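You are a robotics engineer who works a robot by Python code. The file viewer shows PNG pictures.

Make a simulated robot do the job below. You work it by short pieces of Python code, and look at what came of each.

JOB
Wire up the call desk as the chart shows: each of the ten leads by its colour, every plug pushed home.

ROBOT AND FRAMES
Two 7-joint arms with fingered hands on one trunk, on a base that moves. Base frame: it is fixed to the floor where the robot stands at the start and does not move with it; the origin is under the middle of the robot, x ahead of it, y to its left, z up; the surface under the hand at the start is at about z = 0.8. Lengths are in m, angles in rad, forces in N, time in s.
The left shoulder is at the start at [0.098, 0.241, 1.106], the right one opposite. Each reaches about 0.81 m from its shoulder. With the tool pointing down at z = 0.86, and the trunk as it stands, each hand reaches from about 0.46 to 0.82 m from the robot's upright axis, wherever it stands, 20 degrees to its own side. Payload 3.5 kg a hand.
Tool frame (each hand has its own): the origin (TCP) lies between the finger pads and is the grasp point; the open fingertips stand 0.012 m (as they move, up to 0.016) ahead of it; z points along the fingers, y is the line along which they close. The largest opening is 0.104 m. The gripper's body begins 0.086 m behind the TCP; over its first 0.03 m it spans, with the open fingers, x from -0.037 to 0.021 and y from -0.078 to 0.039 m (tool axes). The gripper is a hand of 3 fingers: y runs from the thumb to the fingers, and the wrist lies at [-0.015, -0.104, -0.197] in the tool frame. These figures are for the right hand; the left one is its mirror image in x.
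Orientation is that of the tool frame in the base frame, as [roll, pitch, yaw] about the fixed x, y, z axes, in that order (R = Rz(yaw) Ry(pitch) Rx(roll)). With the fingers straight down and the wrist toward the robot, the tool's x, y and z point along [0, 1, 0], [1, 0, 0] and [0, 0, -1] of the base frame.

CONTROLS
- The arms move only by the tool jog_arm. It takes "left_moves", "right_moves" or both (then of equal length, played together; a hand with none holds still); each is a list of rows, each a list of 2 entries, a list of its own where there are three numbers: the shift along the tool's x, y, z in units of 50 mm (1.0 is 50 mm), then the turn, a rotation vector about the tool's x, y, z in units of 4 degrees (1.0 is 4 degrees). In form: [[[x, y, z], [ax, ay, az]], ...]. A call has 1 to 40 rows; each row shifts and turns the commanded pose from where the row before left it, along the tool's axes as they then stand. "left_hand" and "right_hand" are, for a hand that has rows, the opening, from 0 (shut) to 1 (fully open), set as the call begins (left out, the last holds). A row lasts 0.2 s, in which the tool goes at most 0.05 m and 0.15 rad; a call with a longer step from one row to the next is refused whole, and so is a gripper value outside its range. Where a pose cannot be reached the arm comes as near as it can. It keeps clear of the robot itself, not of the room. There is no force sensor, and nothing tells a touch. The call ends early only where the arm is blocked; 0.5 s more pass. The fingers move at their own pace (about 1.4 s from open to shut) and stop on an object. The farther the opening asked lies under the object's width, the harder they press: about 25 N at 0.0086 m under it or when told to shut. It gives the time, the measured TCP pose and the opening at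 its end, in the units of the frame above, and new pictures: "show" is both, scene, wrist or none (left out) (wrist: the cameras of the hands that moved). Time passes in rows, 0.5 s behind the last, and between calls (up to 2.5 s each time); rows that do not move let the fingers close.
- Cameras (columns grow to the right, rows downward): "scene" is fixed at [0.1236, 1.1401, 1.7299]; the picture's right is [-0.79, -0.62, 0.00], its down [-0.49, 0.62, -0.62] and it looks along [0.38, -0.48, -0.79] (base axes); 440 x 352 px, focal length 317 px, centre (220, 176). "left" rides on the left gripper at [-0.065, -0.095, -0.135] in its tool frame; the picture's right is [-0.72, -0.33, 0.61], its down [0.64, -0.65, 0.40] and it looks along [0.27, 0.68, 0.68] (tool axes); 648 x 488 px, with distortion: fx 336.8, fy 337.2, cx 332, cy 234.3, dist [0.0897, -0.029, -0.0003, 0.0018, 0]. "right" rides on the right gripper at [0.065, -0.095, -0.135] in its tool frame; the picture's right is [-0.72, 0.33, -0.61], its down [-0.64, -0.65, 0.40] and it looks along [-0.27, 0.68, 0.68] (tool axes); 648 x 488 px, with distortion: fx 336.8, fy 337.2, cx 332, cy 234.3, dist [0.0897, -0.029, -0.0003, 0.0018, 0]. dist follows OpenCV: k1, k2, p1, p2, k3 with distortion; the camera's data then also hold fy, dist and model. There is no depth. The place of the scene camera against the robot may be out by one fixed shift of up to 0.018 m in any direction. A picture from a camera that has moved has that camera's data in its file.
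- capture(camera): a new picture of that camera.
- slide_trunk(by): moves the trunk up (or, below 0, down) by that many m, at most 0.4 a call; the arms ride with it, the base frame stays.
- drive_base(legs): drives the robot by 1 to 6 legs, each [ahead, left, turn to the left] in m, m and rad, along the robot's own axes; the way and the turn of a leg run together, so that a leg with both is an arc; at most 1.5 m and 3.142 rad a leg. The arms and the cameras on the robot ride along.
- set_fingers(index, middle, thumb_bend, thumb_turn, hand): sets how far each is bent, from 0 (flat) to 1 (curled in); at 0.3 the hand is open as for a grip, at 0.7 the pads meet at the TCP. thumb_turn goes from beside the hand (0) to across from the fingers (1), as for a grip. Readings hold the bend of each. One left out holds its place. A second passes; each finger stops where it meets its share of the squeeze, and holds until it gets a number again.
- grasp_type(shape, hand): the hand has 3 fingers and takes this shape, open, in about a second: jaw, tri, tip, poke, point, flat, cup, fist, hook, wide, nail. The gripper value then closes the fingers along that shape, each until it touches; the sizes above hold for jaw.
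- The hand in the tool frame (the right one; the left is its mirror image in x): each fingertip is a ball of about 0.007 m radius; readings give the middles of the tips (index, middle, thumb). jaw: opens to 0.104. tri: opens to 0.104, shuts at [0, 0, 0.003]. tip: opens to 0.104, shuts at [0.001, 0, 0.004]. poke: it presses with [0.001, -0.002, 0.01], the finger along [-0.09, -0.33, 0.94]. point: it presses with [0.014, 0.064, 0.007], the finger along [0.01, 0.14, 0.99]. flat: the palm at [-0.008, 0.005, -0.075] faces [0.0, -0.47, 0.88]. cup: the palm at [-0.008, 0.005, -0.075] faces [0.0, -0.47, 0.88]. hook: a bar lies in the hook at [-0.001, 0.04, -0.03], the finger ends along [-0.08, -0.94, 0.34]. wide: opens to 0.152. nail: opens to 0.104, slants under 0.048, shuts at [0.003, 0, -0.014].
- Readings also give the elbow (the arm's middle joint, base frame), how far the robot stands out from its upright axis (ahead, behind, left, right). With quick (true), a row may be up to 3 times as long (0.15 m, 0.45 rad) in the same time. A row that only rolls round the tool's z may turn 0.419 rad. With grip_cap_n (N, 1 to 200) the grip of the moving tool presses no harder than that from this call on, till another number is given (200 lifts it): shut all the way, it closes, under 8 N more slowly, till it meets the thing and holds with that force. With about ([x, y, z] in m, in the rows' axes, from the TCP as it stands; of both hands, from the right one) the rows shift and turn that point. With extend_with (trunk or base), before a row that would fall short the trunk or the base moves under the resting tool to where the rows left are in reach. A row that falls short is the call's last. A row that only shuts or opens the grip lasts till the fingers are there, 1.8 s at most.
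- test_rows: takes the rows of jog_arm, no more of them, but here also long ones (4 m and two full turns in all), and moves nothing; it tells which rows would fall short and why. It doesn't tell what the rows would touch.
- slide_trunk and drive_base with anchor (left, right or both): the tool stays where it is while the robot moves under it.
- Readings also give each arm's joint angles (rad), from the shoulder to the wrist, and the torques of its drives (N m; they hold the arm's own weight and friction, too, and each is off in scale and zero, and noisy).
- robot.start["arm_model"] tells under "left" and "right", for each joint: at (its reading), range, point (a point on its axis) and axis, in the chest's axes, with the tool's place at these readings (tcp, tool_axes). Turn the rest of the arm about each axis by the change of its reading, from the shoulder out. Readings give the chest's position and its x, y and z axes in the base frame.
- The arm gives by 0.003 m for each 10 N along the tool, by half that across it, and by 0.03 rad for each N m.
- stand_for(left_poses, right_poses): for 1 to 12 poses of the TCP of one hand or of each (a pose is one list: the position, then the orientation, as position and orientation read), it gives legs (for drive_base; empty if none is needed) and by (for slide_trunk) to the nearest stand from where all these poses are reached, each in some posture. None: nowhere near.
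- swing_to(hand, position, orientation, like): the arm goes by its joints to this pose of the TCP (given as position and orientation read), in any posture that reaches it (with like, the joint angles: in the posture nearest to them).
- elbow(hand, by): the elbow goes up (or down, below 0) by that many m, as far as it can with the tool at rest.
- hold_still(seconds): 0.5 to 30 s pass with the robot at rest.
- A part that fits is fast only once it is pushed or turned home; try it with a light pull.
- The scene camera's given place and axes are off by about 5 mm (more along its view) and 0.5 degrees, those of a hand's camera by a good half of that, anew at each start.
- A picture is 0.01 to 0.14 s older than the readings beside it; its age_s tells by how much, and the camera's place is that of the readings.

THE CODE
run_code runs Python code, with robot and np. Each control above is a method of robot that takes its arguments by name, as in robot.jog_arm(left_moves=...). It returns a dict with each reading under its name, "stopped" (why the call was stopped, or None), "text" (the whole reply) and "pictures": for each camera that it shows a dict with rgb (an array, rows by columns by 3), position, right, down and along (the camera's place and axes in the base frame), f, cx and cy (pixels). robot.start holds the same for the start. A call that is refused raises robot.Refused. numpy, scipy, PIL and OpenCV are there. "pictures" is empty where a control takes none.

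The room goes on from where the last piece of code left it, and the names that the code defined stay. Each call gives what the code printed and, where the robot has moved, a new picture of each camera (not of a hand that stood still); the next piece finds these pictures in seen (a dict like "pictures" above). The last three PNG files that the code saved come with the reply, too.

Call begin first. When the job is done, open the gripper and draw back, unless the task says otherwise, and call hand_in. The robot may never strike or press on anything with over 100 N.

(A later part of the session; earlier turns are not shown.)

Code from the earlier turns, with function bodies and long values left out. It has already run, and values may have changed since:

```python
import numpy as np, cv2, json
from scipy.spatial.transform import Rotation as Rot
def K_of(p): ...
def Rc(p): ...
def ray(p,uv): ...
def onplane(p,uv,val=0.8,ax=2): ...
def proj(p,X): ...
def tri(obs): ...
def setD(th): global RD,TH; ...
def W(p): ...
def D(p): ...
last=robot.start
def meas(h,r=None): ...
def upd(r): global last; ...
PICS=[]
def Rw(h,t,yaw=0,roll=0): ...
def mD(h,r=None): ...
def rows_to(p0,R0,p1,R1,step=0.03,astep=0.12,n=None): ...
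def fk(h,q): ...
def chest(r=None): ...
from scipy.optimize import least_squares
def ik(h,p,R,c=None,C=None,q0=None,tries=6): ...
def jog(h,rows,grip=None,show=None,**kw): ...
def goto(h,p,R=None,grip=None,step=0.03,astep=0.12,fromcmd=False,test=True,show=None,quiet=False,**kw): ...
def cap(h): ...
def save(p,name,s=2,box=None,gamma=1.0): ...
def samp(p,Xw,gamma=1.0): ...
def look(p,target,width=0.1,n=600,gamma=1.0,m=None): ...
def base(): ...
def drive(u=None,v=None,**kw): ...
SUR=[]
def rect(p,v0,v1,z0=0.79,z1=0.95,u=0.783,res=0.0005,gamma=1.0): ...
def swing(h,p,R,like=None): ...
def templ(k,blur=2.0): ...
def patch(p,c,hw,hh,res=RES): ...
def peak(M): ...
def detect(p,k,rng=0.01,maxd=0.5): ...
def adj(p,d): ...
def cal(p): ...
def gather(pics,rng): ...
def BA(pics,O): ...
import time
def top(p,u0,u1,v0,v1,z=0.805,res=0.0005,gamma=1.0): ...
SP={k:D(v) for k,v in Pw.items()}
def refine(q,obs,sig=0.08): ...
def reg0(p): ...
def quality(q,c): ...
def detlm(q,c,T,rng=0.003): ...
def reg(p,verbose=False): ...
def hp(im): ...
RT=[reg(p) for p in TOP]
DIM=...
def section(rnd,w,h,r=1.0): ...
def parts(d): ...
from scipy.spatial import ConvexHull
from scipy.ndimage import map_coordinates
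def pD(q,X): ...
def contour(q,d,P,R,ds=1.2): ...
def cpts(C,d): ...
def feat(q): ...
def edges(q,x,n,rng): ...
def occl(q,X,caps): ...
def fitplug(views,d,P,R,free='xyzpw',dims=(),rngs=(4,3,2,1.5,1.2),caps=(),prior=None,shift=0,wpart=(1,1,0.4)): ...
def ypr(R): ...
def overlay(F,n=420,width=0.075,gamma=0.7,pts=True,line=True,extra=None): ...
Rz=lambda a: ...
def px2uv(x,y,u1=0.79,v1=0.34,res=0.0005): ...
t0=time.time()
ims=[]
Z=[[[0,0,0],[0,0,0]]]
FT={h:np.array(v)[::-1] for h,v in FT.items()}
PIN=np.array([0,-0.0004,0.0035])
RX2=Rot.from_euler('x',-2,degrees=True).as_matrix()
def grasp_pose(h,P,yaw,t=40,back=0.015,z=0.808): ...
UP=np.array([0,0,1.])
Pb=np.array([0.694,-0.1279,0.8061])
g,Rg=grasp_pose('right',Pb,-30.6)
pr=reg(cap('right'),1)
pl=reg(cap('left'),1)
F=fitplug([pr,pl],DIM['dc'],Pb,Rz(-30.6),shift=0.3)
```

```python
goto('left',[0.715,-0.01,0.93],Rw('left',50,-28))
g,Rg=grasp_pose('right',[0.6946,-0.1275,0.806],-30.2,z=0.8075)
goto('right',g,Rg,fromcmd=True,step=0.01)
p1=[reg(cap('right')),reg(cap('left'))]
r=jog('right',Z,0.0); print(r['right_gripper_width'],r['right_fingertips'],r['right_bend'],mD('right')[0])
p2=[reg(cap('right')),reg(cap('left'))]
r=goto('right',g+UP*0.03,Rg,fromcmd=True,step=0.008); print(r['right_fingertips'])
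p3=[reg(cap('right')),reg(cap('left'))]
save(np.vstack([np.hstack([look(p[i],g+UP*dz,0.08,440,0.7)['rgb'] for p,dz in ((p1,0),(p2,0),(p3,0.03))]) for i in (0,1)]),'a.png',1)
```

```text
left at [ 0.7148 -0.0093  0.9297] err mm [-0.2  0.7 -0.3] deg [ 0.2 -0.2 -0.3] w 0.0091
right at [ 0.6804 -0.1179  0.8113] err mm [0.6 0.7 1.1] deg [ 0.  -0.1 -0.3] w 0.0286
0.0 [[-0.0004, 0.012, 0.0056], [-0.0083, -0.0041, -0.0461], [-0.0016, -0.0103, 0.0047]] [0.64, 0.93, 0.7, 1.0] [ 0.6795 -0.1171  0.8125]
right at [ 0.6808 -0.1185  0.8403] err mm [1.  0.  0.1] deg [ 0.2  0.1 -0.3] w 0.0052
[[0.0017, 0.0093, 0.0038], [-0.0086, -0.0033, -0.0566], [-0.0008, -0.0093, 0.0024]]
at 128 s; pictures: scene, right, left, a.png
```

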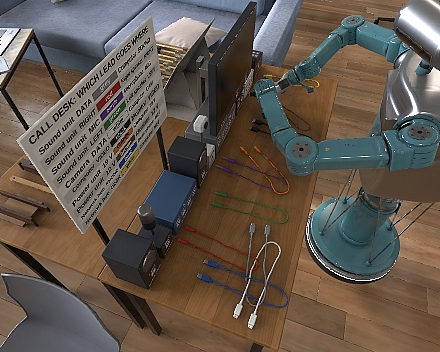

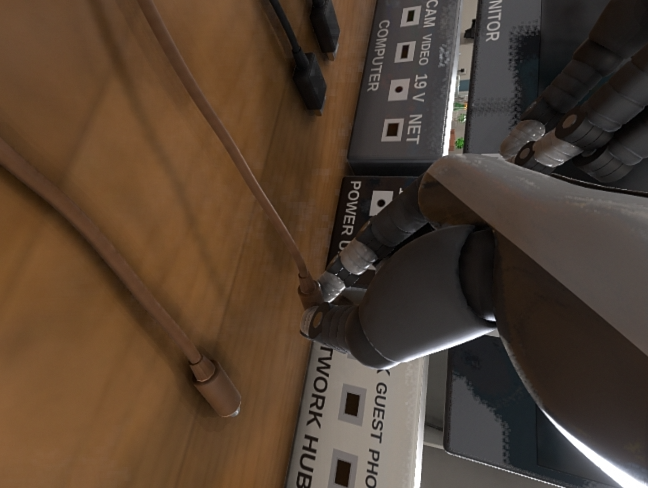

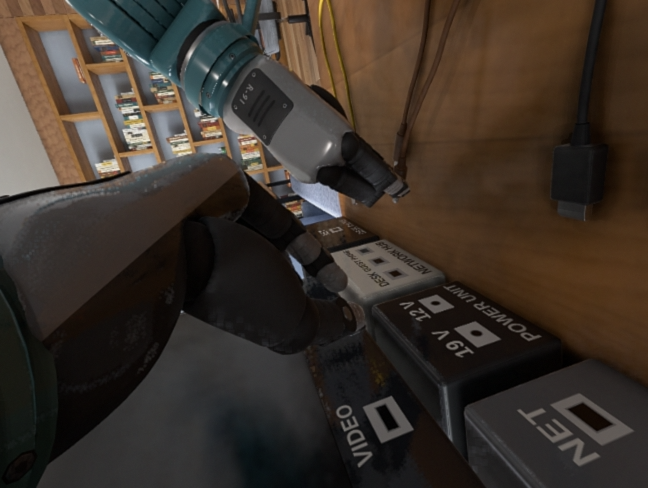

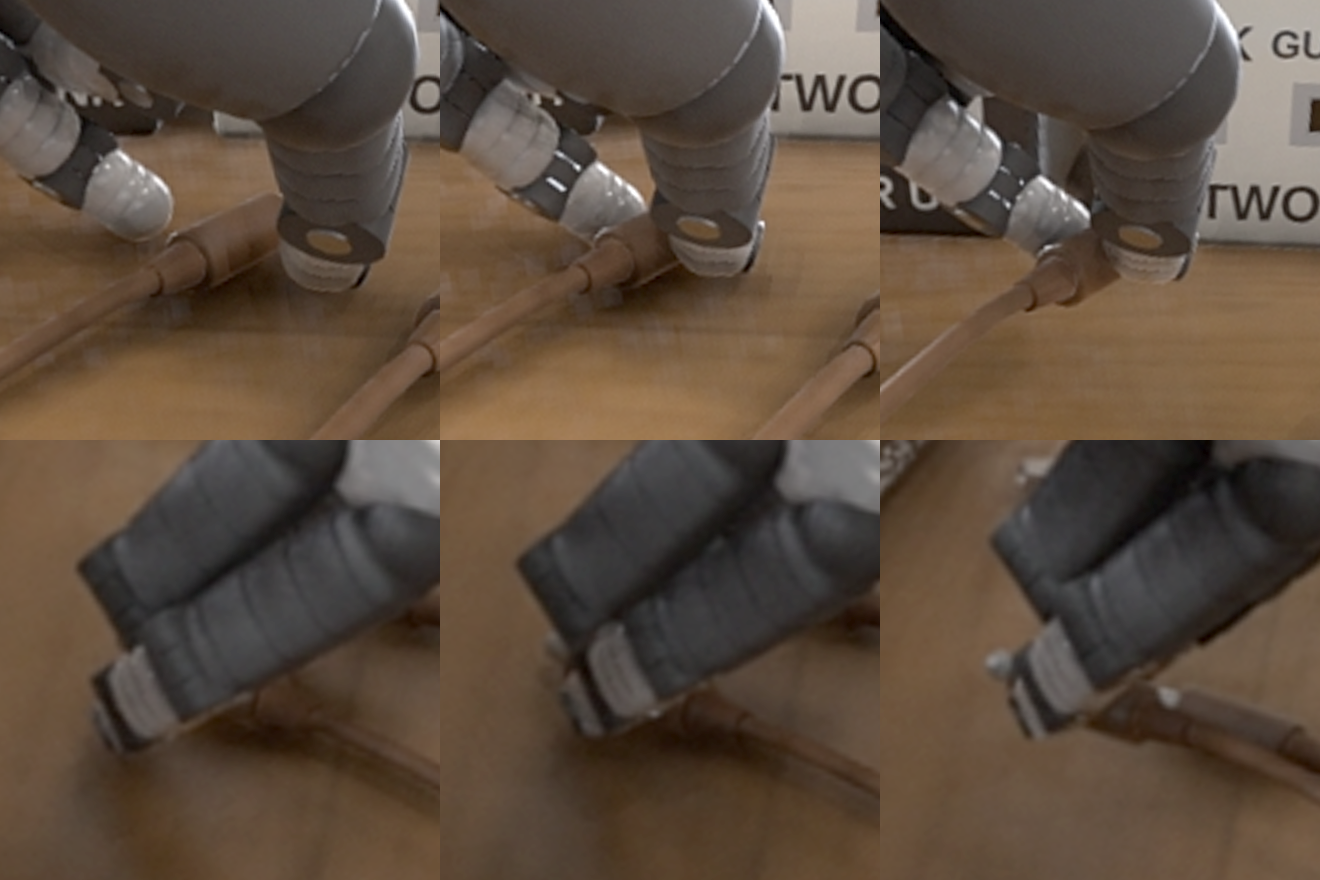

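```python
r=upd(robot.hold_still(seconds=2)); print(r['right_gripper_width'],r['right_fingertips'],r['right_bend'])
p4=[reg(cap('right')),reg(cap('left'))]
P,R=mD('right'); 
def handcaps(h,P,R,ft=None):
    ft=np.array(ft if ft is not None else last[h+'_fingertips']); caps=[]
    I,T=ft[0],ft[2]
    for s in np.arange(0,0.036,0.004):
        caps.append((P+R@(I+s*np.array([0,0.80,-0.6])),0.0078+0.06*s))
        caps.append((P+R@(T+s*np.array([0,-0.80,-0.6])),0.0085+0.08*s))
    return caps
F=fitplug(p4,DIM['dc'],g+Rg@PIN+UP*0.026+Rz(-30)[:,0]*0.015,Rz(-30),caps=handcaps('right',P,R),shift=0.3)
print(F['P'],ypr(F['R']),F['sd'],F['R'].T@(P+R@PIN-F['P'])*1000)
save(np.vstack([overlay(F,500,0.07),np.hstack([look(q,F['P']-F['R'][:,0]*0.008,0.07,500,0.7)['rgb'] for q in p3])]),'a.png',1)
```

```text
0.0049 [[0.0013, 0.0101, 0.0039], [-0.0085, -0.0018, -0.0585], [-0.0008, -0.0093, 0.0024]] [0.67, 1.0, 0.69, 1.0]
[ 0.6951 -0.1253  0.8346] [-28.   -4.1  -0.1] [0.4907 0.3512 0.3225 0.5455 0.7931] [-13.3265  -1.2337   3.6981]
at 130 s; pictures: scene, a.png
```

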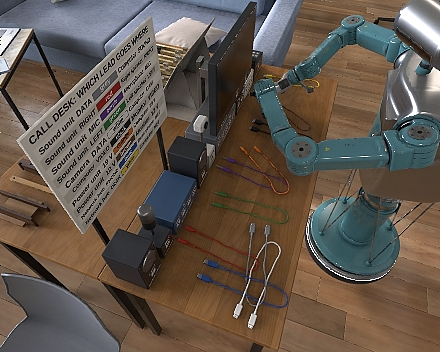

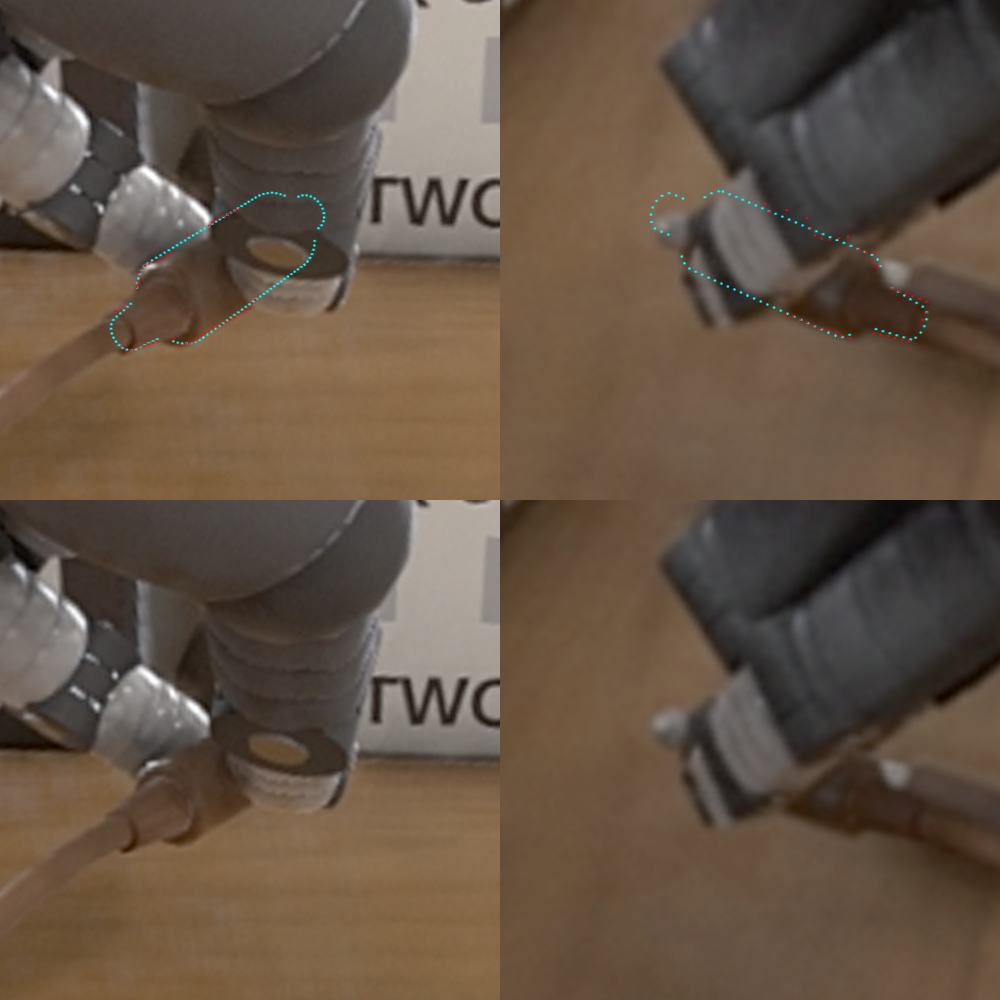

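```python
SPH=np.array([[0,0,0,.018],[-.005,.028,-.03,.025],[-.008,.02,-.06,.028],[0,-.03,-.02,.016],[0,-.035,-.05,.022],[-.008,-.01,-.085,.035],[-.008,-.04,-.115,.038],[-.015,-.075,-.16,.042],[-.015,-.104,-.197,.055],[.065,-.095,-.135,.03]])
def spheres(h,P,R):
    c=SPH[:,:3]*([1,1,1] if h=='right' else [-1,1,1]); return c@R.T+P,SPH[:,3]
CT={}
for h in ('left','right'):
    L_=[p for p in PICS if p['h']==h]
    t=np.mean([p['pose'][1].T@(cal(p)['position']-p['pose'][0]) for p in L_],0)
    Rm=Rot.from_matrix([p['pose'][1].T@Rc(cal(p)) for p in L_]).mean().as_matrix(); CT[h]=(t,Rm); print(h,t)
def campose(h,P,R): return P+R@CT[h][0],R@CT[h][1]
def toolpose(q):
    R=RD.T@Rc(q)@CT[q['h']][1].T; return D(q['position'])-R@CT[q['h']][0],R
other={'left':'right','right':'left'}
# own hand's outline in the right camera (shut pinch); left is mirrored
HM=np.zeros((488,648),np.uint8)
cv2.fillPoly(HM,[np.array([(295,335),(310,285),(335,245),(385,200),(420,175),(450,150),(648,190),(648,488),(600,488),(510,375),(495,335),(385,380),(345,360)])],1)
HM[:4]=1;HM[-4:]=1;HM[:,:4]=1;HM[:,-4:]=1
DT=cv2.distanceTransform(1-HM,cv2.DIST_L2,5)-cv2.distanceTransform(HM,cv2.DIST_L2,5)
from scipy.optimize import minimize
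def plan_obs(h,T,Po,Ro,az,el,seed=0,umax=0.755):
    sg=1 if h=='left' else -1; co,ro=spheres(other[h],Po,Ro); c0,C0=chest()
    sh=c0+C0@np.array([0.02,sg*0.2405,0]); a,e=np.radians([az,el]); want=np.array([-np.cos(a)*np.cos(e),sg*np.sin(a)*np.cos(e),np.sin(e)])
    def mk(x): return x[:3]/100+T,Rw(h,x[3]*10,x[4]*10*sg,x[5]*10*sg)
    def cost(x,info=False):
        P,R=mk(x); c,Rm=campose(h,P,R); d=c-T; n=np.linalg.norm(d); k=Rm.T@(-d)
        u=337*k[0]/max(k[2],.02)*(1 if h=='right' else -1)+332; v=337*k[1]/max(k[2],.02)+234
        m=map_coordinates(DT,[[np.clip(v,0,487)],[np.clip(u,0,647)]],order=1)[0]-abs(v-np.clip(v,0,487))-abs(u-np.clip(u,0,647))
        cs,rs=spheres(h,P,R); cl=(np.linalg.norm(cs[:,None]-co[None],axis=2)-rs[:,None]-ro[None]).min()
        um=(cs[:,0]+rs).max(); zm=(cs[:,2]-rs).min(); ang=np.degrees(np.arccos(np.clip(d@want/n,-1,1)))
        wr=cs[8]-sh; ax=R@np.array([0,.6,.8]); bend=np.degrees(np.arccos(ax@wr/np.linalg.norm(wr)))
        J=(ang/8)**2+(n/0.1)**2+max(0,(60-m)/10)**2+max(0,(0.03-cl)/0.003)**2+max(0,(um-umax)/0.002)**2+max(0,(0.87-zm)/0.003)**2+max(0,(bend-65)/10)**2+(x[5]/3)**2+(x[4]/6)**2+max(0,(np.linalg.norm(wr)-0.56)/0.01)**2
        if info: return dict(J=round(J,2),az=round(np.degrees(np.arctan2(sg*d[1],-d[0]))),el=round(np.degrees(np.arcsin(d[2]/n))),dist=round(n,3),uv=(round(u),round(v)),cl=round(cl,3),um=round(um,3),bend=round(bend),wr=round(np.linalg.norm(wr),2))
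        return J
    best=None; rs_=np.random.RandomState(seed)
    for i in range(5):
        x0=np.array([-6,sg*8,10,5,-2.5,0])+rs_.randn(6)*[2,3,3,2,2,2]
        o=minimize(cost,x0,method='BFGS',options=dict(maxiter=60))
        if best is None or o.fun<best.fun: best=o
    return best.x,mk(best.x),cost(best.x,True)
T=SP['P_12']-[0.006,0,0]; Ro=Rw('right',40)@RX2; Po=T-[0.027,0,-0.005]
for az,el in ((75,15),(75,35),(70,60)):
    x,(P,R),inf=plan_obs('left',T,Po,Ro,az,el); o=ik('left',P,R,q0=np.array(last['left_joint angles']),tries=1)
    print(x.round(1),inf,o[1].round(2),round(o[0],3))
```

```text
left [-0.0668 -0.1017 -0.1371]
right [ 0.0656 -0.0925 -0.1333]
[-3.5  4.7 14.3  9.5 -4.  -0.3] {'J': np.float64(5.89), 'az': 71, 'el': 15, 'dist': np.float64(0.226), 'uv': (75, 139), 'cl': np.float64(0.032), 'um': np.float64(0.753), 'bend': 67, 'wr': np.float64(0.49)} [ 0.94  0.06 -0.45  1.31  1.77 -0.91 -2.76] 0.004
[-3.9  2.7 14.8  7.3 -4.8 -0.3] {'J': np.float64(8.04), 'az': 73, 'el': 29, 'dist': np.float64(0.246), 'uv': (62, 229), 'cl': np.float64(0.036), 'um': np.float64(0.755), 'bend': 73, 'wr': np.float64(0.52)} [ 1.27  0.11 -0.69  1.13  1.79 -1.07 -2.37] 0.002
[-3.4 -2.  18.1  4.1 -3.4 -0. ] {'J': np.float64(11.15), 'az': 57, 'el': 54, 'dist': np.float64(0.295), 'uv': (62, 305), 'cl': np.float64(0.035), 'um': np.float64(0.756), 'bend': 71, 'wr': np.float64(0.56)} [ 1.77 -0.1  -1.11  0.73  1.8  -1.13 -1.71] 0.002
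at 130 s; pictures: none, as the robot has not moved
```

```python
goto('left',[0.69,0.08,1.0],Rw('left',55,-25))
drive(0.085,-0.03,anchor='both')
T=SP['P_12']-[0.008,0,0]; Rg=Rw('right',40)@RX2
gp=T-np.array([0.0086+0.014,0,-0.004])-Rg@PIN
goto('right',gp-[0.02,0,0],Rg,step=0.015,astep=0.08)
goto('right',gp,Rg,fromcmd=True,step=0.01)
OBS={'A':np.array([-4.0,5.0,14.3,9.0,-4.0,0]),'B':np.array([-4.0,-0.5,18.1,4.3,-3.4,0])}
def obs_pose(h,T,k):
    x=OBS[k] if isinstance(k,str) else k; sg=1 if h=='left' else -1
    return T+x[:3]*[1,sg,1]/100,Rw(h,x[3]*10,x[4]*10*sg,x[5]*10*sg)
def path_clear(h,p1,R1,n=10):
    p0,R0=mD(h); co,ro=spheres(other[h],*mD(other[h])); rv=Rot.from_matrix(R0.T@R1).as_rotvec(); cl=9;um=0;zm=9
    for s in np.linspace(0,1,n+1):
        cs,rs=spheres(h,p0+(p1-p0)*s,R0@Rot.from_rotvec(rv*s).as_matrix())
        cl=min(cl,(np.linalg.norm(cs[:,None]-co[None],axis=2)-rs[:,None]-ro[None]).min()); um=max(um,(cs[:,0]+rs).max()); zm=min(zm,(cs[:,2]-rs).min())
    return round(cl,3),round(um,3),round(zm,3)
V=[]
for k in 'BA':
    P,R=obs_pose('left',T,k); pc=path_clear('left',P,R); print(pc)
    assert pc[0]>0.015 and pc[1]<0.765
    goto('left',P,R); V.append((reg(cap('right'),1),reg(cap('left'),1))); print(toolpose(V[-1][0])[0],last['left_joint angles'])
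save(np.hstack([look(q,T-[0.015,0,0],0.08,450,0.7)['rgb'] for q in (V[1][0],V[0][1],V[1][1])]),'a.png',1)
```

```text
left at [0.6905 0.0804 0.9985] err mm [ 0.5  0.4 -1.5] deg [-0.   0.1 -0.4] w 0.0091
base [ 0.0859 -0.0365  0.0023]
right at [ 0.7217 -0.0657  0.848 ] err mm [-0.  -1.3  1.7] deg [-0. -0.  0.] w 0.0055
right at [ 0.7409 -0.0654  0.8474] err mm [-0.8 -0.9  1.1] deg [-0.1  0.1 -0.1] w 0.0
(np.float64(0.036), np.float64(0.748), np.float64(0.982))
left at [ 0.7261 -0.07    1.0187] err mm [-0.4 -0.3 -2. ] deg [ 0.1  0.1 -0.2] w 0.0091
reg right 50 4 10 med res 0.1 [-0.5  0.7 -0.3  1.3 -2.4  2.4]
reg left 51 1 1 med res 0.0 [ 0.3 -0.5 -0.   0.7  0.5 -0.4]
[ 0.7413 -0.0652  0.8468] [1.7, 0.265, -1.152, 1.15, 1.866, -1.108, -1.648]
(np.float64(0.033), np.float64(0.748), np.float64(0.888))
left at [ 0.7279 -0.0136  0.9829] err mm [1.3 1.2 0.2] deg [-0.1 -0.2  0.2] w 0.0091
reg right 52 4 10 med res 0.07 [-0.7  0.1 -0.5 -0.4 -1.3  0.5]
reg left 53 0 0 med res None None
[ 0.7412 -0.0655  0.8469] [1.049, 0.457, -0.707, 1.454, 2.1, -0.805, -2.719]
at 141 s; pictures: scene, right, left, a.png
```

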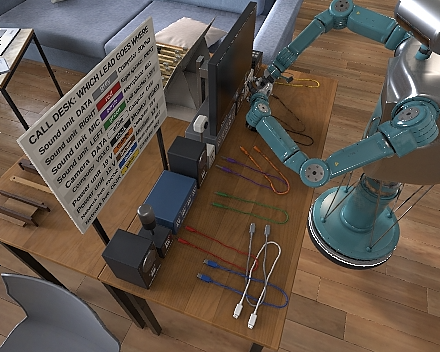

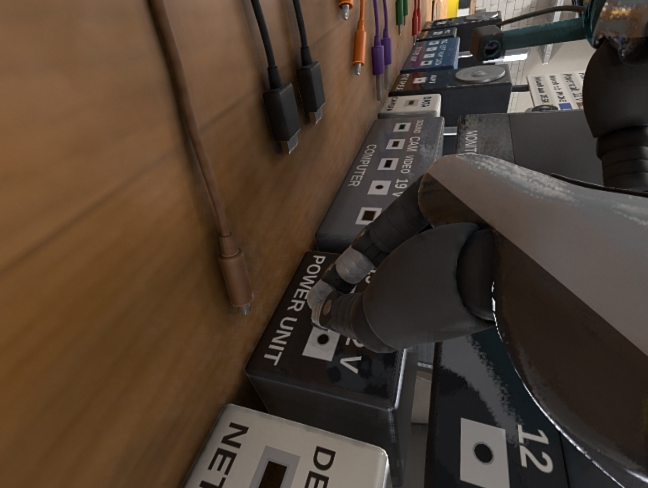

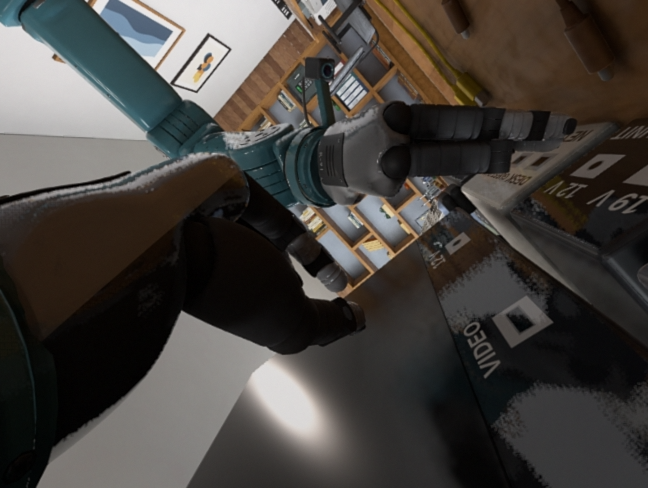

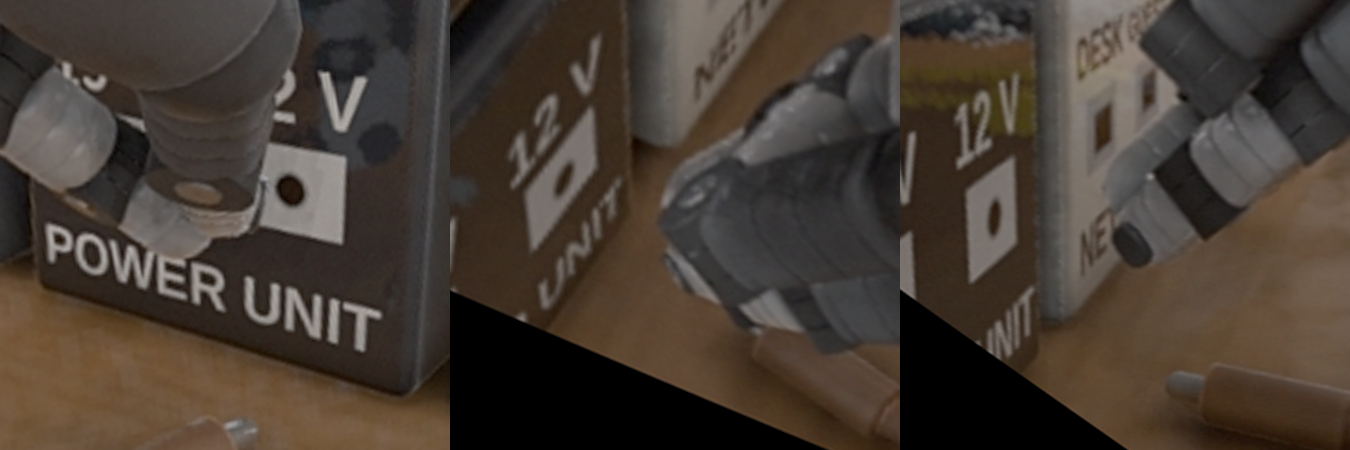

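```python
goto('left',[0.68,0.12,1.0],Rw('left',70,-30))
goto('right',[0.66,-0.10,0.90],Rw('right',25,0),grip=0.3)
r=upd(robot.grasp_type(shape='nail',hand='right'))
goto('right',[0.62,-0.08,0.93],Rw('right',20,60))
goto('left',[0.66,0.05,1.02],Rw('left',75,-40))
ims=[];own=[]
for g in (0.3,0.2,0.12):
    r=jog('right',Z,g); print(g,r['right_gripper_width'],r['right_bend'],r['right_fingertips'])
    P,R=mD('right'); pl=cal(cap('left')); pr=cal(cap('right'))
    ims.append(look(pl,P+R@[0,0,-0.025],0.12,460,0.6)['rgb']); own.append(look(pr,P+R@[0,0,-0.015],0.1,460,0.7)['rgb'])
save(np.vstack([np.hstack(ims),np.hstack(own)]),'a.png',1)
```

```text
left at [0.681  0.1197 0.9997] err mm [ 1.  -0.3 -0.3] deg [ 0.1 -0.1 -0. ] w 0.0091
right at [ 0.6597 -0.0987  0.8989] err mm [-0.3  1.3 -1.1] deg [-0.1 -0.3  0. ] w 0.0314
right at [ 0.62   -0.08    0.9304] err mm [-0.  -0.   0.4] deg [0.6 0.2 0. ] w 0.098
left at [0.6598 0.0482 1.0219] err mm [-0.2 -1.8  1.9] deg [ 0.2  0.1 -0.1] w 0.0091
0.3 0.0318 [0.7, 0.93, 0.5, 1.0] [[0.002, 0.0231, -0.014], [-0.0089, -0.0039, -0.047], [0.0024, -0.0236, -0.0151]]
0.2 0.0211 [0.72, 0.93, 0.5, 1.0] [[0.0025, 0.0165, -0.0141], [-0.0089, -0.0039, -0.047], [0.0024, -0.0171, -0.0155]]
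0.12 0.0118 [0.74, 0.93, 0.5, 1.0] [[0.003, 0.0138, -0.0146], [-0.0089, -0.0039, -0.047], [0.0022, -0.0129, -0.0162]]
at 153 s; pictures: scene, right, left, a.png
```

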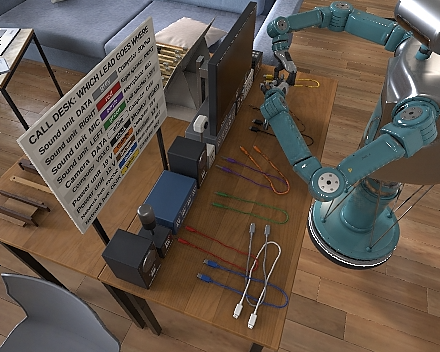

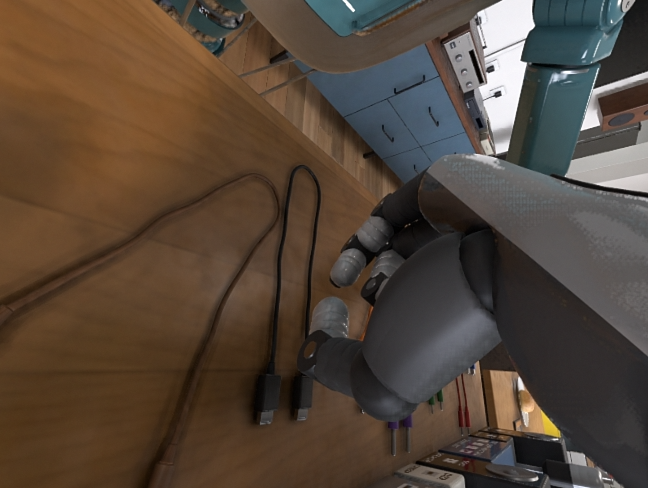

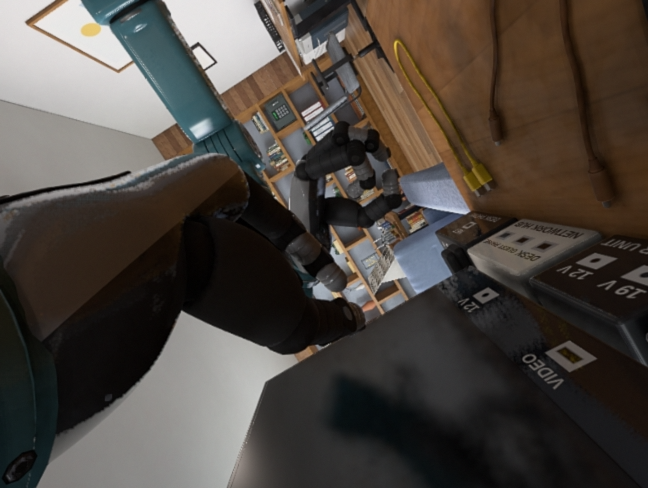

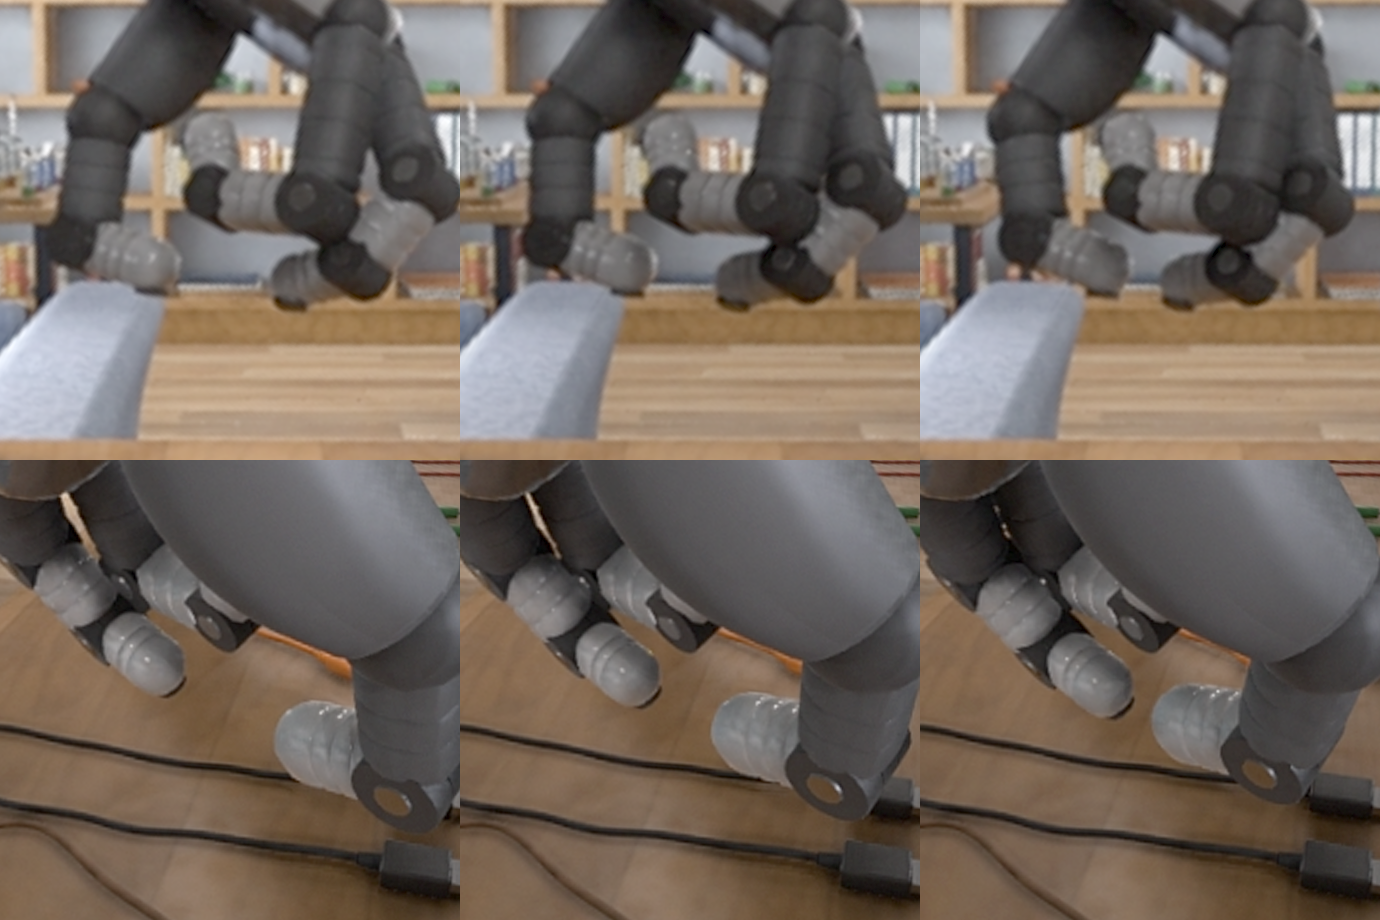

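```python
goto('left',[0.67,0.12,1.0],Rw('left',60,-25))
r=upd(robot.grasp_type(shape='tip',hand='right'))
goto('right',[0.72,-0.07,0.88],Rw('right',30,0),grip=0.26)
pr=reg(cap('right'),1); pl=reg(cap('left'),1)
def grid(im,u0,u1,v0,v1,res,step=0.02):
    im=im.copy()
    for u in np.arange(np.ceil(u0/step)*step,u1,step):
        y=int(round((u1-u)/res)); cv2.line(im,(0,y),(10,y),(255,255,0),1); cv2.putText(im,'%.2f'%u,(12,y+4),0,0.4,(255,255,0),1)
        for v in np.arange(np.ceil(v0/step)*step,v1,step): cv2.circle(im,(int(round((v1-v)/res)),y),1,(0,255,255),-1)
    for v in np.arange(np.ceil(v0/step)*step,v1,step):
        x=int(round((v1-v)/res)); cv2.putText(im,'%.2f'%v,(x-15,im.shape[0]-4),0,0.4,(255,255,0),1)
    return im
def topg(q,u0,u1,v0,v1,res=0.0004,step=0.02,z=0.806): return grid(top(q,u0,u1,v0,v1,z,res,0.7),u0,u1,v0,v1,res,step)
save(np.hstack([topg(q,0.63,0.78,-0.21,0.0) for q in (pr,pl)]),'a.png',1)
```

```text
left at [0.671  0.1197 0.9993] err mm [ 1.  -0.3 -0.7] deg [-0.2 -0.4 -0.2] w 0.0091
right at [ 0.7218 -0.0703  0.8803] err mm [ 1.8 -0.3  0.3] deg [-0.5 -0.   0.5] w 0.0251
reg right 60 5 13 med res 0.11 [-0.2 -0.4  0.4 -0.6  0.4  1.5]
reg left 61 6 11 med res 0.07 [ 0.5 -0.9 -0.2 -0.5  2.5 -0.2]
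at 158 s; pictures: scene, right, left, a.png
```

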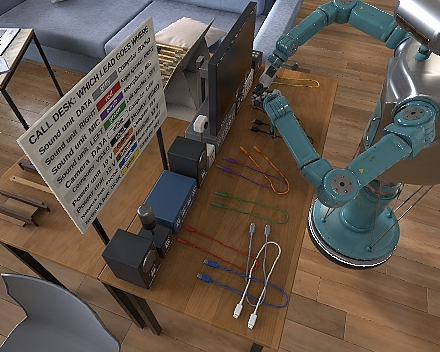

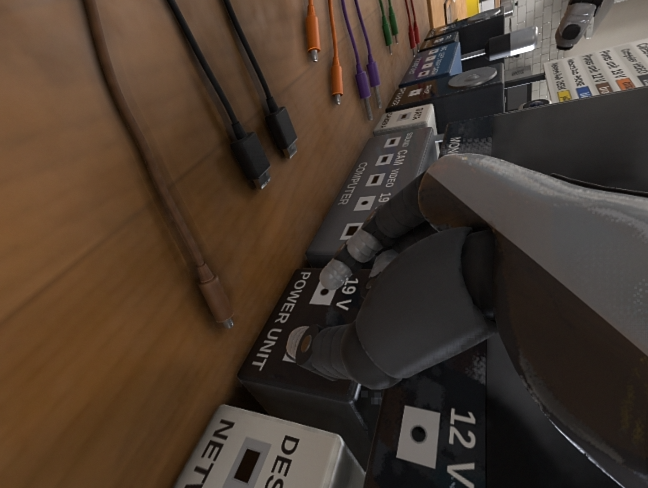

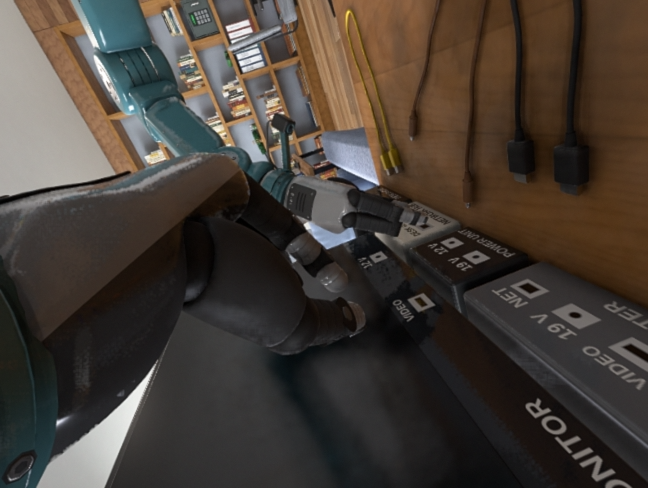

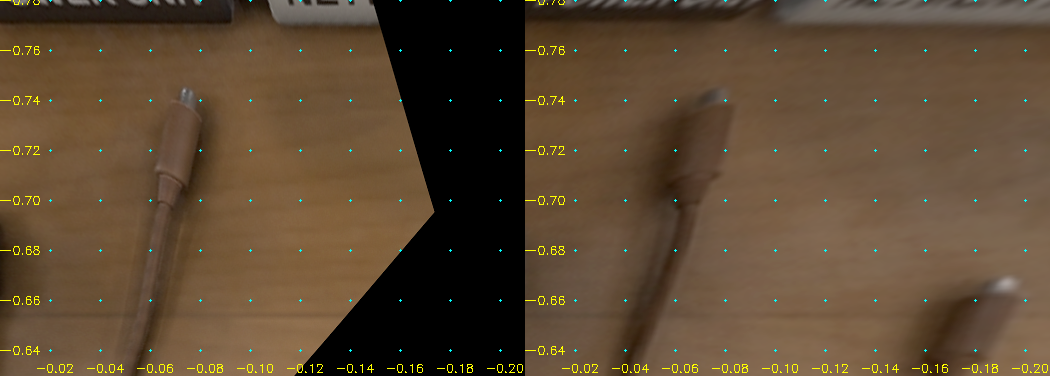

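```python
def ontable(views,ty,u,v,yaw,show=None):
    d=DIM[ty]; F=fitplug(views,d,[u,v,0.8+d['h']/2000],Rz(yaw),free='xyw',rngs=(6,4,2.5,1.5),shift=0.3 if len(views)>1 else 0)
    print(ty,F['P'],ypr(F['R']),F['sd'].round(2),round(F['med'],2)); return F
F=ontable([pr,pl],'dc',0.736,-0.074,-13)
g,Rg=grasp_pose('right',F['P'],ypr(F['R'])[0],t=30,back=0.016,z=0.8045)
goto('right',g+UP*0.02,Rg,grip=0.22)
goto('left',[0.70,0.05,0.93],Rw('left',80,-35))
goto('right',g,Rg,fromcmd=True,step=0.008); print(last['right_fingertips'])
p1=[reg(cap('right')),reg(cap('left'))]
r=jog('right',Z,0.0,grip_cap_n=10); print(r['right_gripper_width'],r['right_fingertips'],r['right_bend'],mD('right')[0])
p2=[reg(cap('right')),reg(cap('left'))]
r=goto('right',g+UP*0.025,Rg,fromcmd=True,step=0.006); print(r['right_fingertips'])
p3=[reg(cap('right')),reg(cap('left'))]
for p in (p1,p2,p3): print(toolpose(p[0])[0],g)
save(np.vstack([np.hstack([look(p[i],g+UP*dz,0.07,440,0.7)['rgb'] for p,dz in ((p1,0),(p2,0),(p3,0.025))]) for i in (0,1)]),'a.png',1)
```

```text
dc [ 0.7399 -0.0702  0.806 ] [-11.6   0.    0. ] [0.56 0.43 0.19] 0.15
right at [ 0.7213 -0.0662  0.8272] err mm [-1.3  0.1 -0.3] deg [0.4 0.1 0. ] w 0.0228
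left at [0.6998 0.05   0.9321] err mm [-0.2 -0.   2.1] deg [ 0.   0.  -0.2] w 0.0091
right at [ 0.7207 -0.0649  0.8132] err mm [-1.9  1.5  5.7] deg [ 0.1 -0.1 -0. ] w 0.0228
[[-0.001, 0.019, 0.0039], [-0.0083, -0.0039, -0.047], [-0.002, -0.0188, 0.0028]]
0.0102 [[-0.0001, 0.0138, 0.0056], [-0.0083, -0.0039, -0.047], [-0.0025, -0.0159, 0.0028]] [0.63, 0.93, 0.64, 1.0] [ 0.7225 -0.064   0.8122]
right at [ 0.7222 -0.0664  0.8329] err mm [-0.4 -0.1  0.4] deg [ 0.4 -0.1  0. ] w 0.005
[[0.0017, 0.0079, 0.0051], [-0.0092, -0.0043, -0.0546], [-0.0013, -0.0131, 0.003]]
[ 0.7204 -0.0659  0.812 ] [ 0.7226 -0.0663  0.8075]
[ 0.7214 -0.0642  0.8123] [ 0.7226 -0.0663  0.8075]
[ 0.7215 -0.0669  0.8322] [ 0.7226 -0.0663  0.8075]
at 164 s; pictures: scene, right, left, a.png
```

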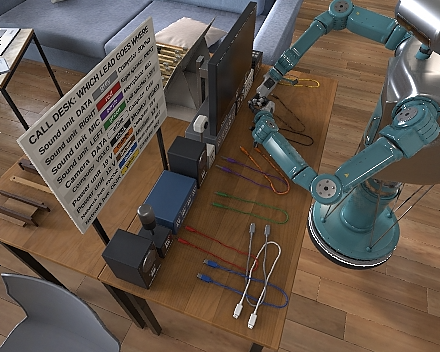

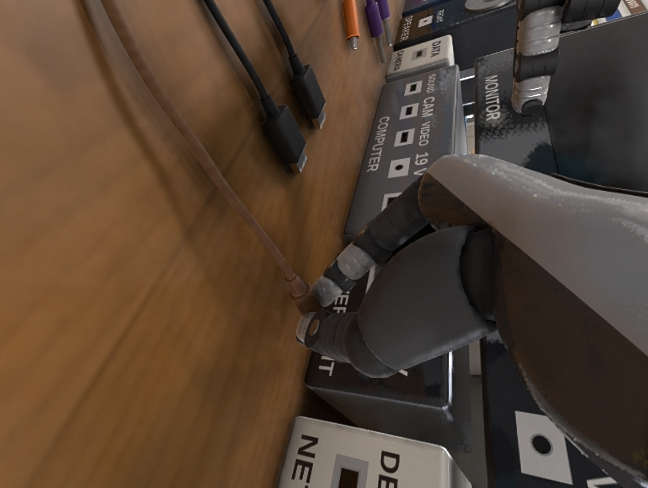

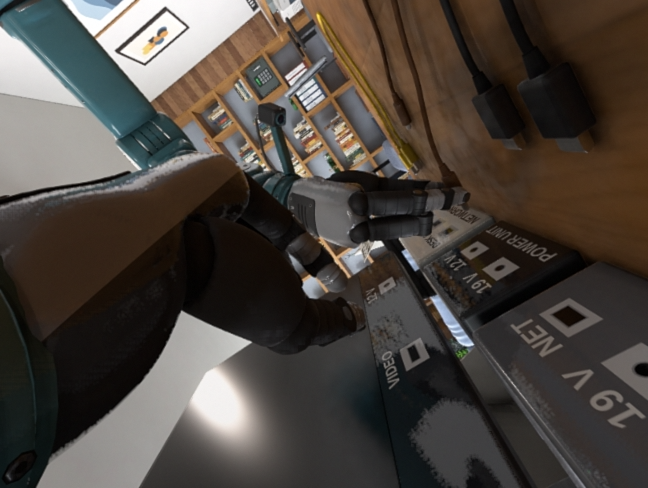

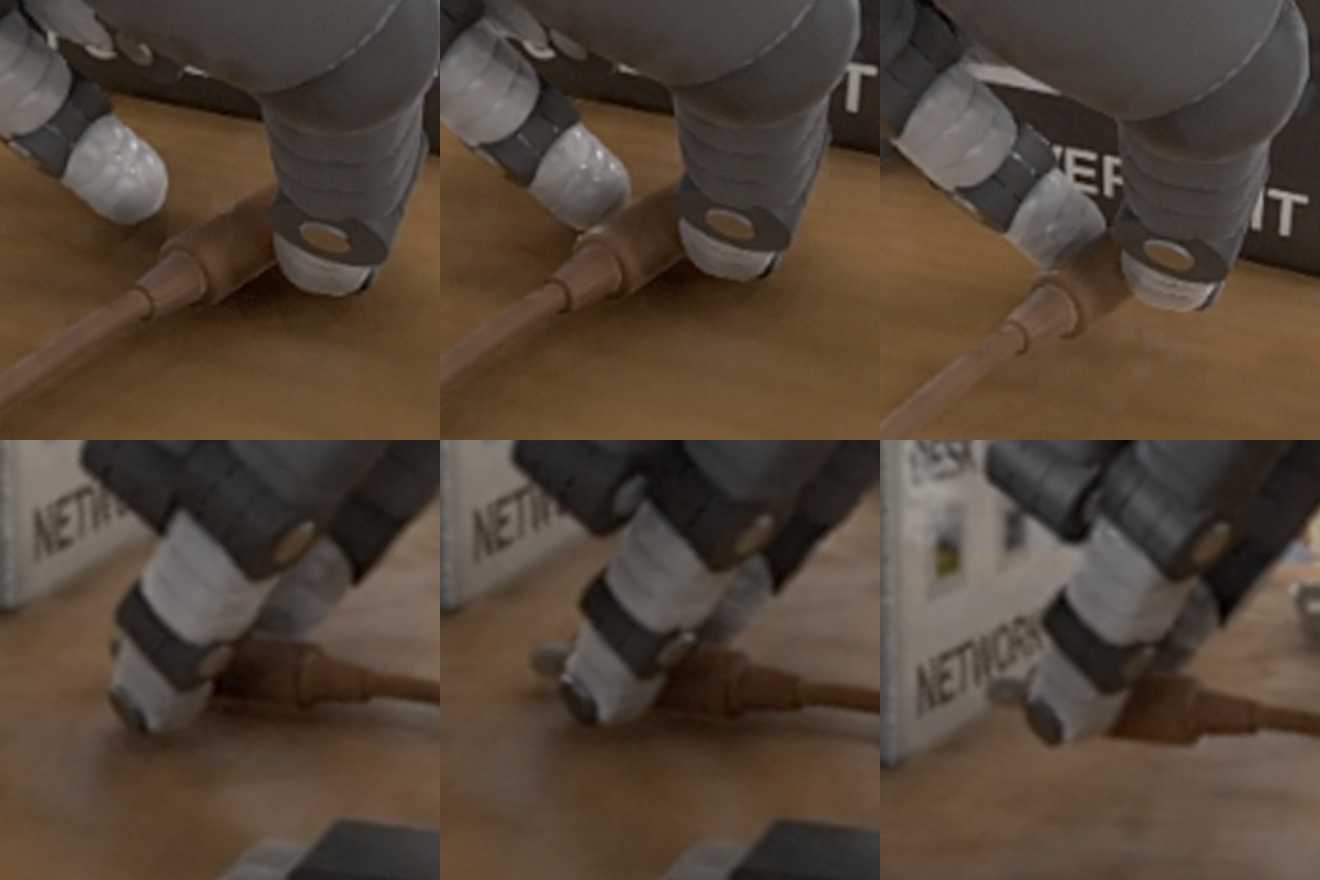

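```python
P,R=toolpose(p3[0])
F=fitplug(p3,DIM['dc'],P+R@PIN-UP*0.005+Rz(-11.6)[:,0]*0.015,Rz(-11.6),caps=handcaps('right',P,R),shift=0.2)
ft=np.array(last['right_fingertips'])
print(F['P'],ypr(F['R']),F['sd']); print('index',F['R'].T@(P+R@ft[0]-F['P'])*1000,'thumb',F['R'].T@(P+R@ft[2]-F['P'])*1000)
save(overlay(F,600,0.06,extra=ft[[0,2]]@R.T+P),'a.png',1)
for p in (p1,p2):
    P,R=toolpose(p[0]); F=fitplug(p,DIM['dc'],[0.7399,-0.0702,0.806],Rz(-11.6),caps=handcaps('right',P,R),shift=0.2); print(F['P'],ypr(F['R']))
```

```text
[ 0.7357 -0.0699  0.825 ] [-6.2  1.7  0.1] [0.2071 0.2369 0.1584 0.2715 0.4907]
index [-12.7876   9.3336   1.7759] thumb [-12.9135 -11.8245   4.3784]
[ 0.741  -0.0702  0.8055] [-10.    0.4   0. ]
[ 0.7377 -0.0711  0.8059] [-17.5  -1.9   0.1]
at 164 s; pictures: a.png
```

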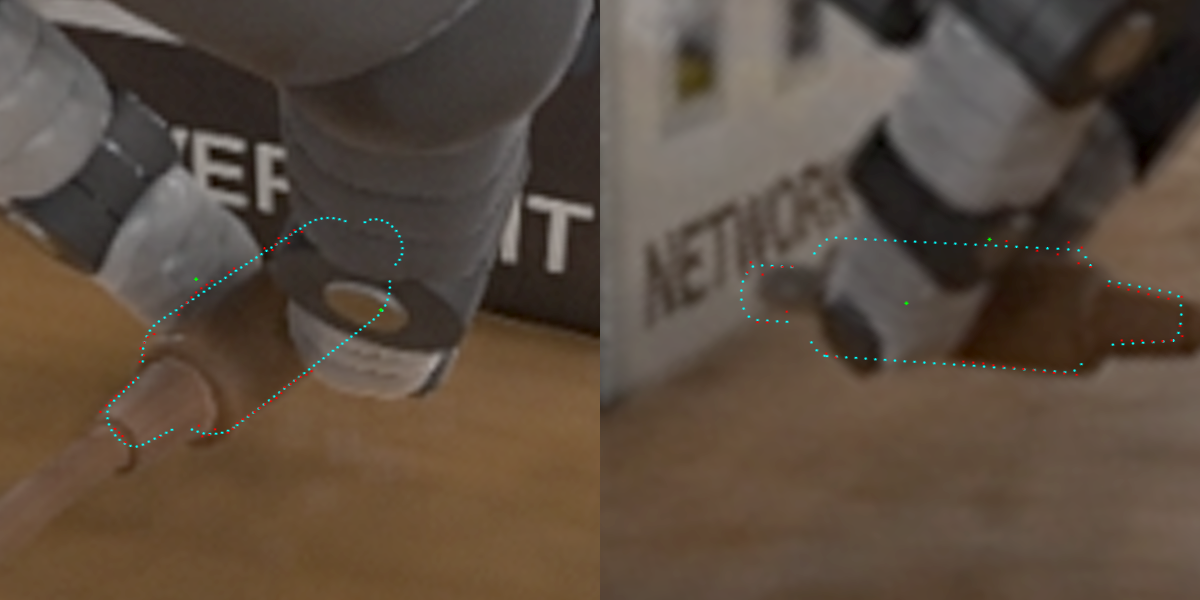

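```python
ims=[look(p3[0],g+UP*0.025,0.05,340,0.7)['rgb']]
for i in range(3):
    r=upd(robot.hold_still(seconds=4)); print(r['right_gripper_width'],r['right_fingertips'],r['right_bend'])
    ims.append(look(reg(cap('right')),g+UP*0.025,0.05,340,0.7)['rgb'])
save(np.hstack(ims),'a.png',1)
```

```text
0.0049 [[0.0017, 0.0079, 0.0051], [-0.0089, -0.0029, -0.0562], [-0.0005, -0.0129, 0.0028]] [0.67, 0.99, 0.66, 1.0]
0.005 [[0.0017, 0.0079, 0.0051], [-0.0089, -0.0029, -0.0562], [-0.0007, -0.0134, 0.002]] [0.67, 0.99, 0.66, 1.0]
0.0049 [[0.0017, 0.0079, 0.0051], [-0.0089, -0.0029, -0.0562], [-0.0019, -0.013, 0.002]] [0.67, 0.99, 0.66, 1.0]
at 176 s; pictures: scene, a.png
```

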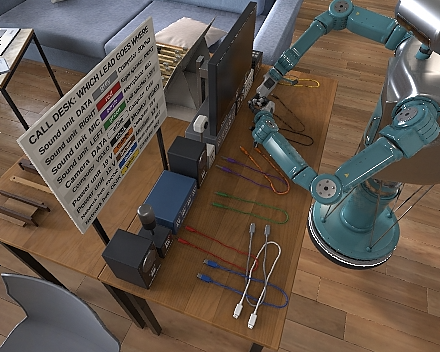

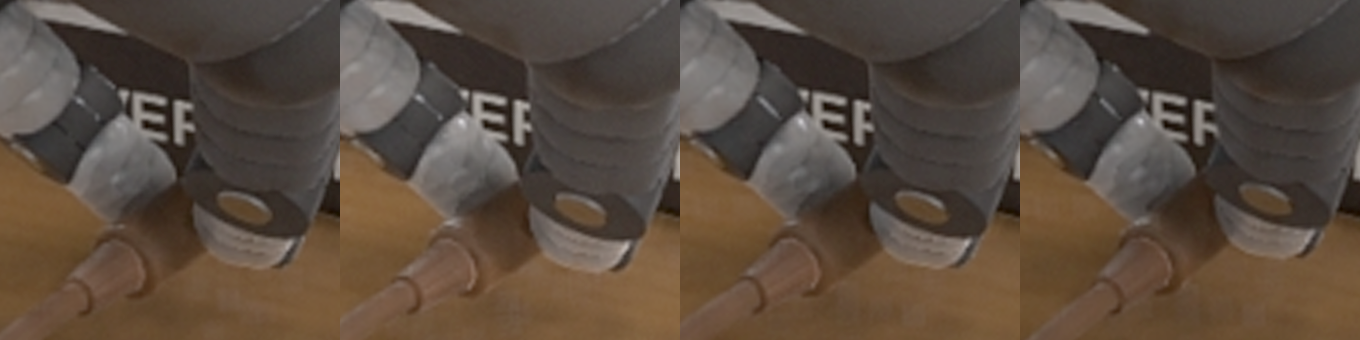

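```python
goto('right',g+UP*0.007+[-0.015,0,0],Rg,fromcmd=True,step=0.008)
jog('right',Z,0.25)
goto('left',[0.69,0.08,0.96],Rw('left',75,-35))
goto('right',[0.70,-0.07,0.875],Rw('right',20,-8),step=0.015)
r=upd(robot.grasp_type(shape='nail',hand='right')); jog('right',Z,0.22)
pr=reg(cap('right'),1); pl=reg(cap('left'),1)
save(np.hstack([topg(q,0.66,0.78,-0.14,0.0) for q in (pr,pl)]),'a.png',1)
```

```text
right at [ 0.7056 -0.0657  0.8144] err mm [-2.   0.6 -0.1] deg [ 0.4  0.2 -0. ] w 0.005
left at [0.693  0.0805 0.9593] err mm [ 3.   0.5 -0.7] deg [ 0.1  0.  -0.1] w 0.0091
right at [ 0.7008 -0.0708  0.875 ] err mm [ 0.8 -0.8  0. ] deg [-0.1 -0.3 -0.4] w 0.0279
reg right 71 4 10 med res 0.08 [-1.7  0.2  0.  -0.5  0.4 -1. ]
reg left 72 4 10 med res 0.11 [-0.  -0.1  0.9 -0.4  0.7 -0.5]
at 185 s; pictures: scene, right, left, a.png
```

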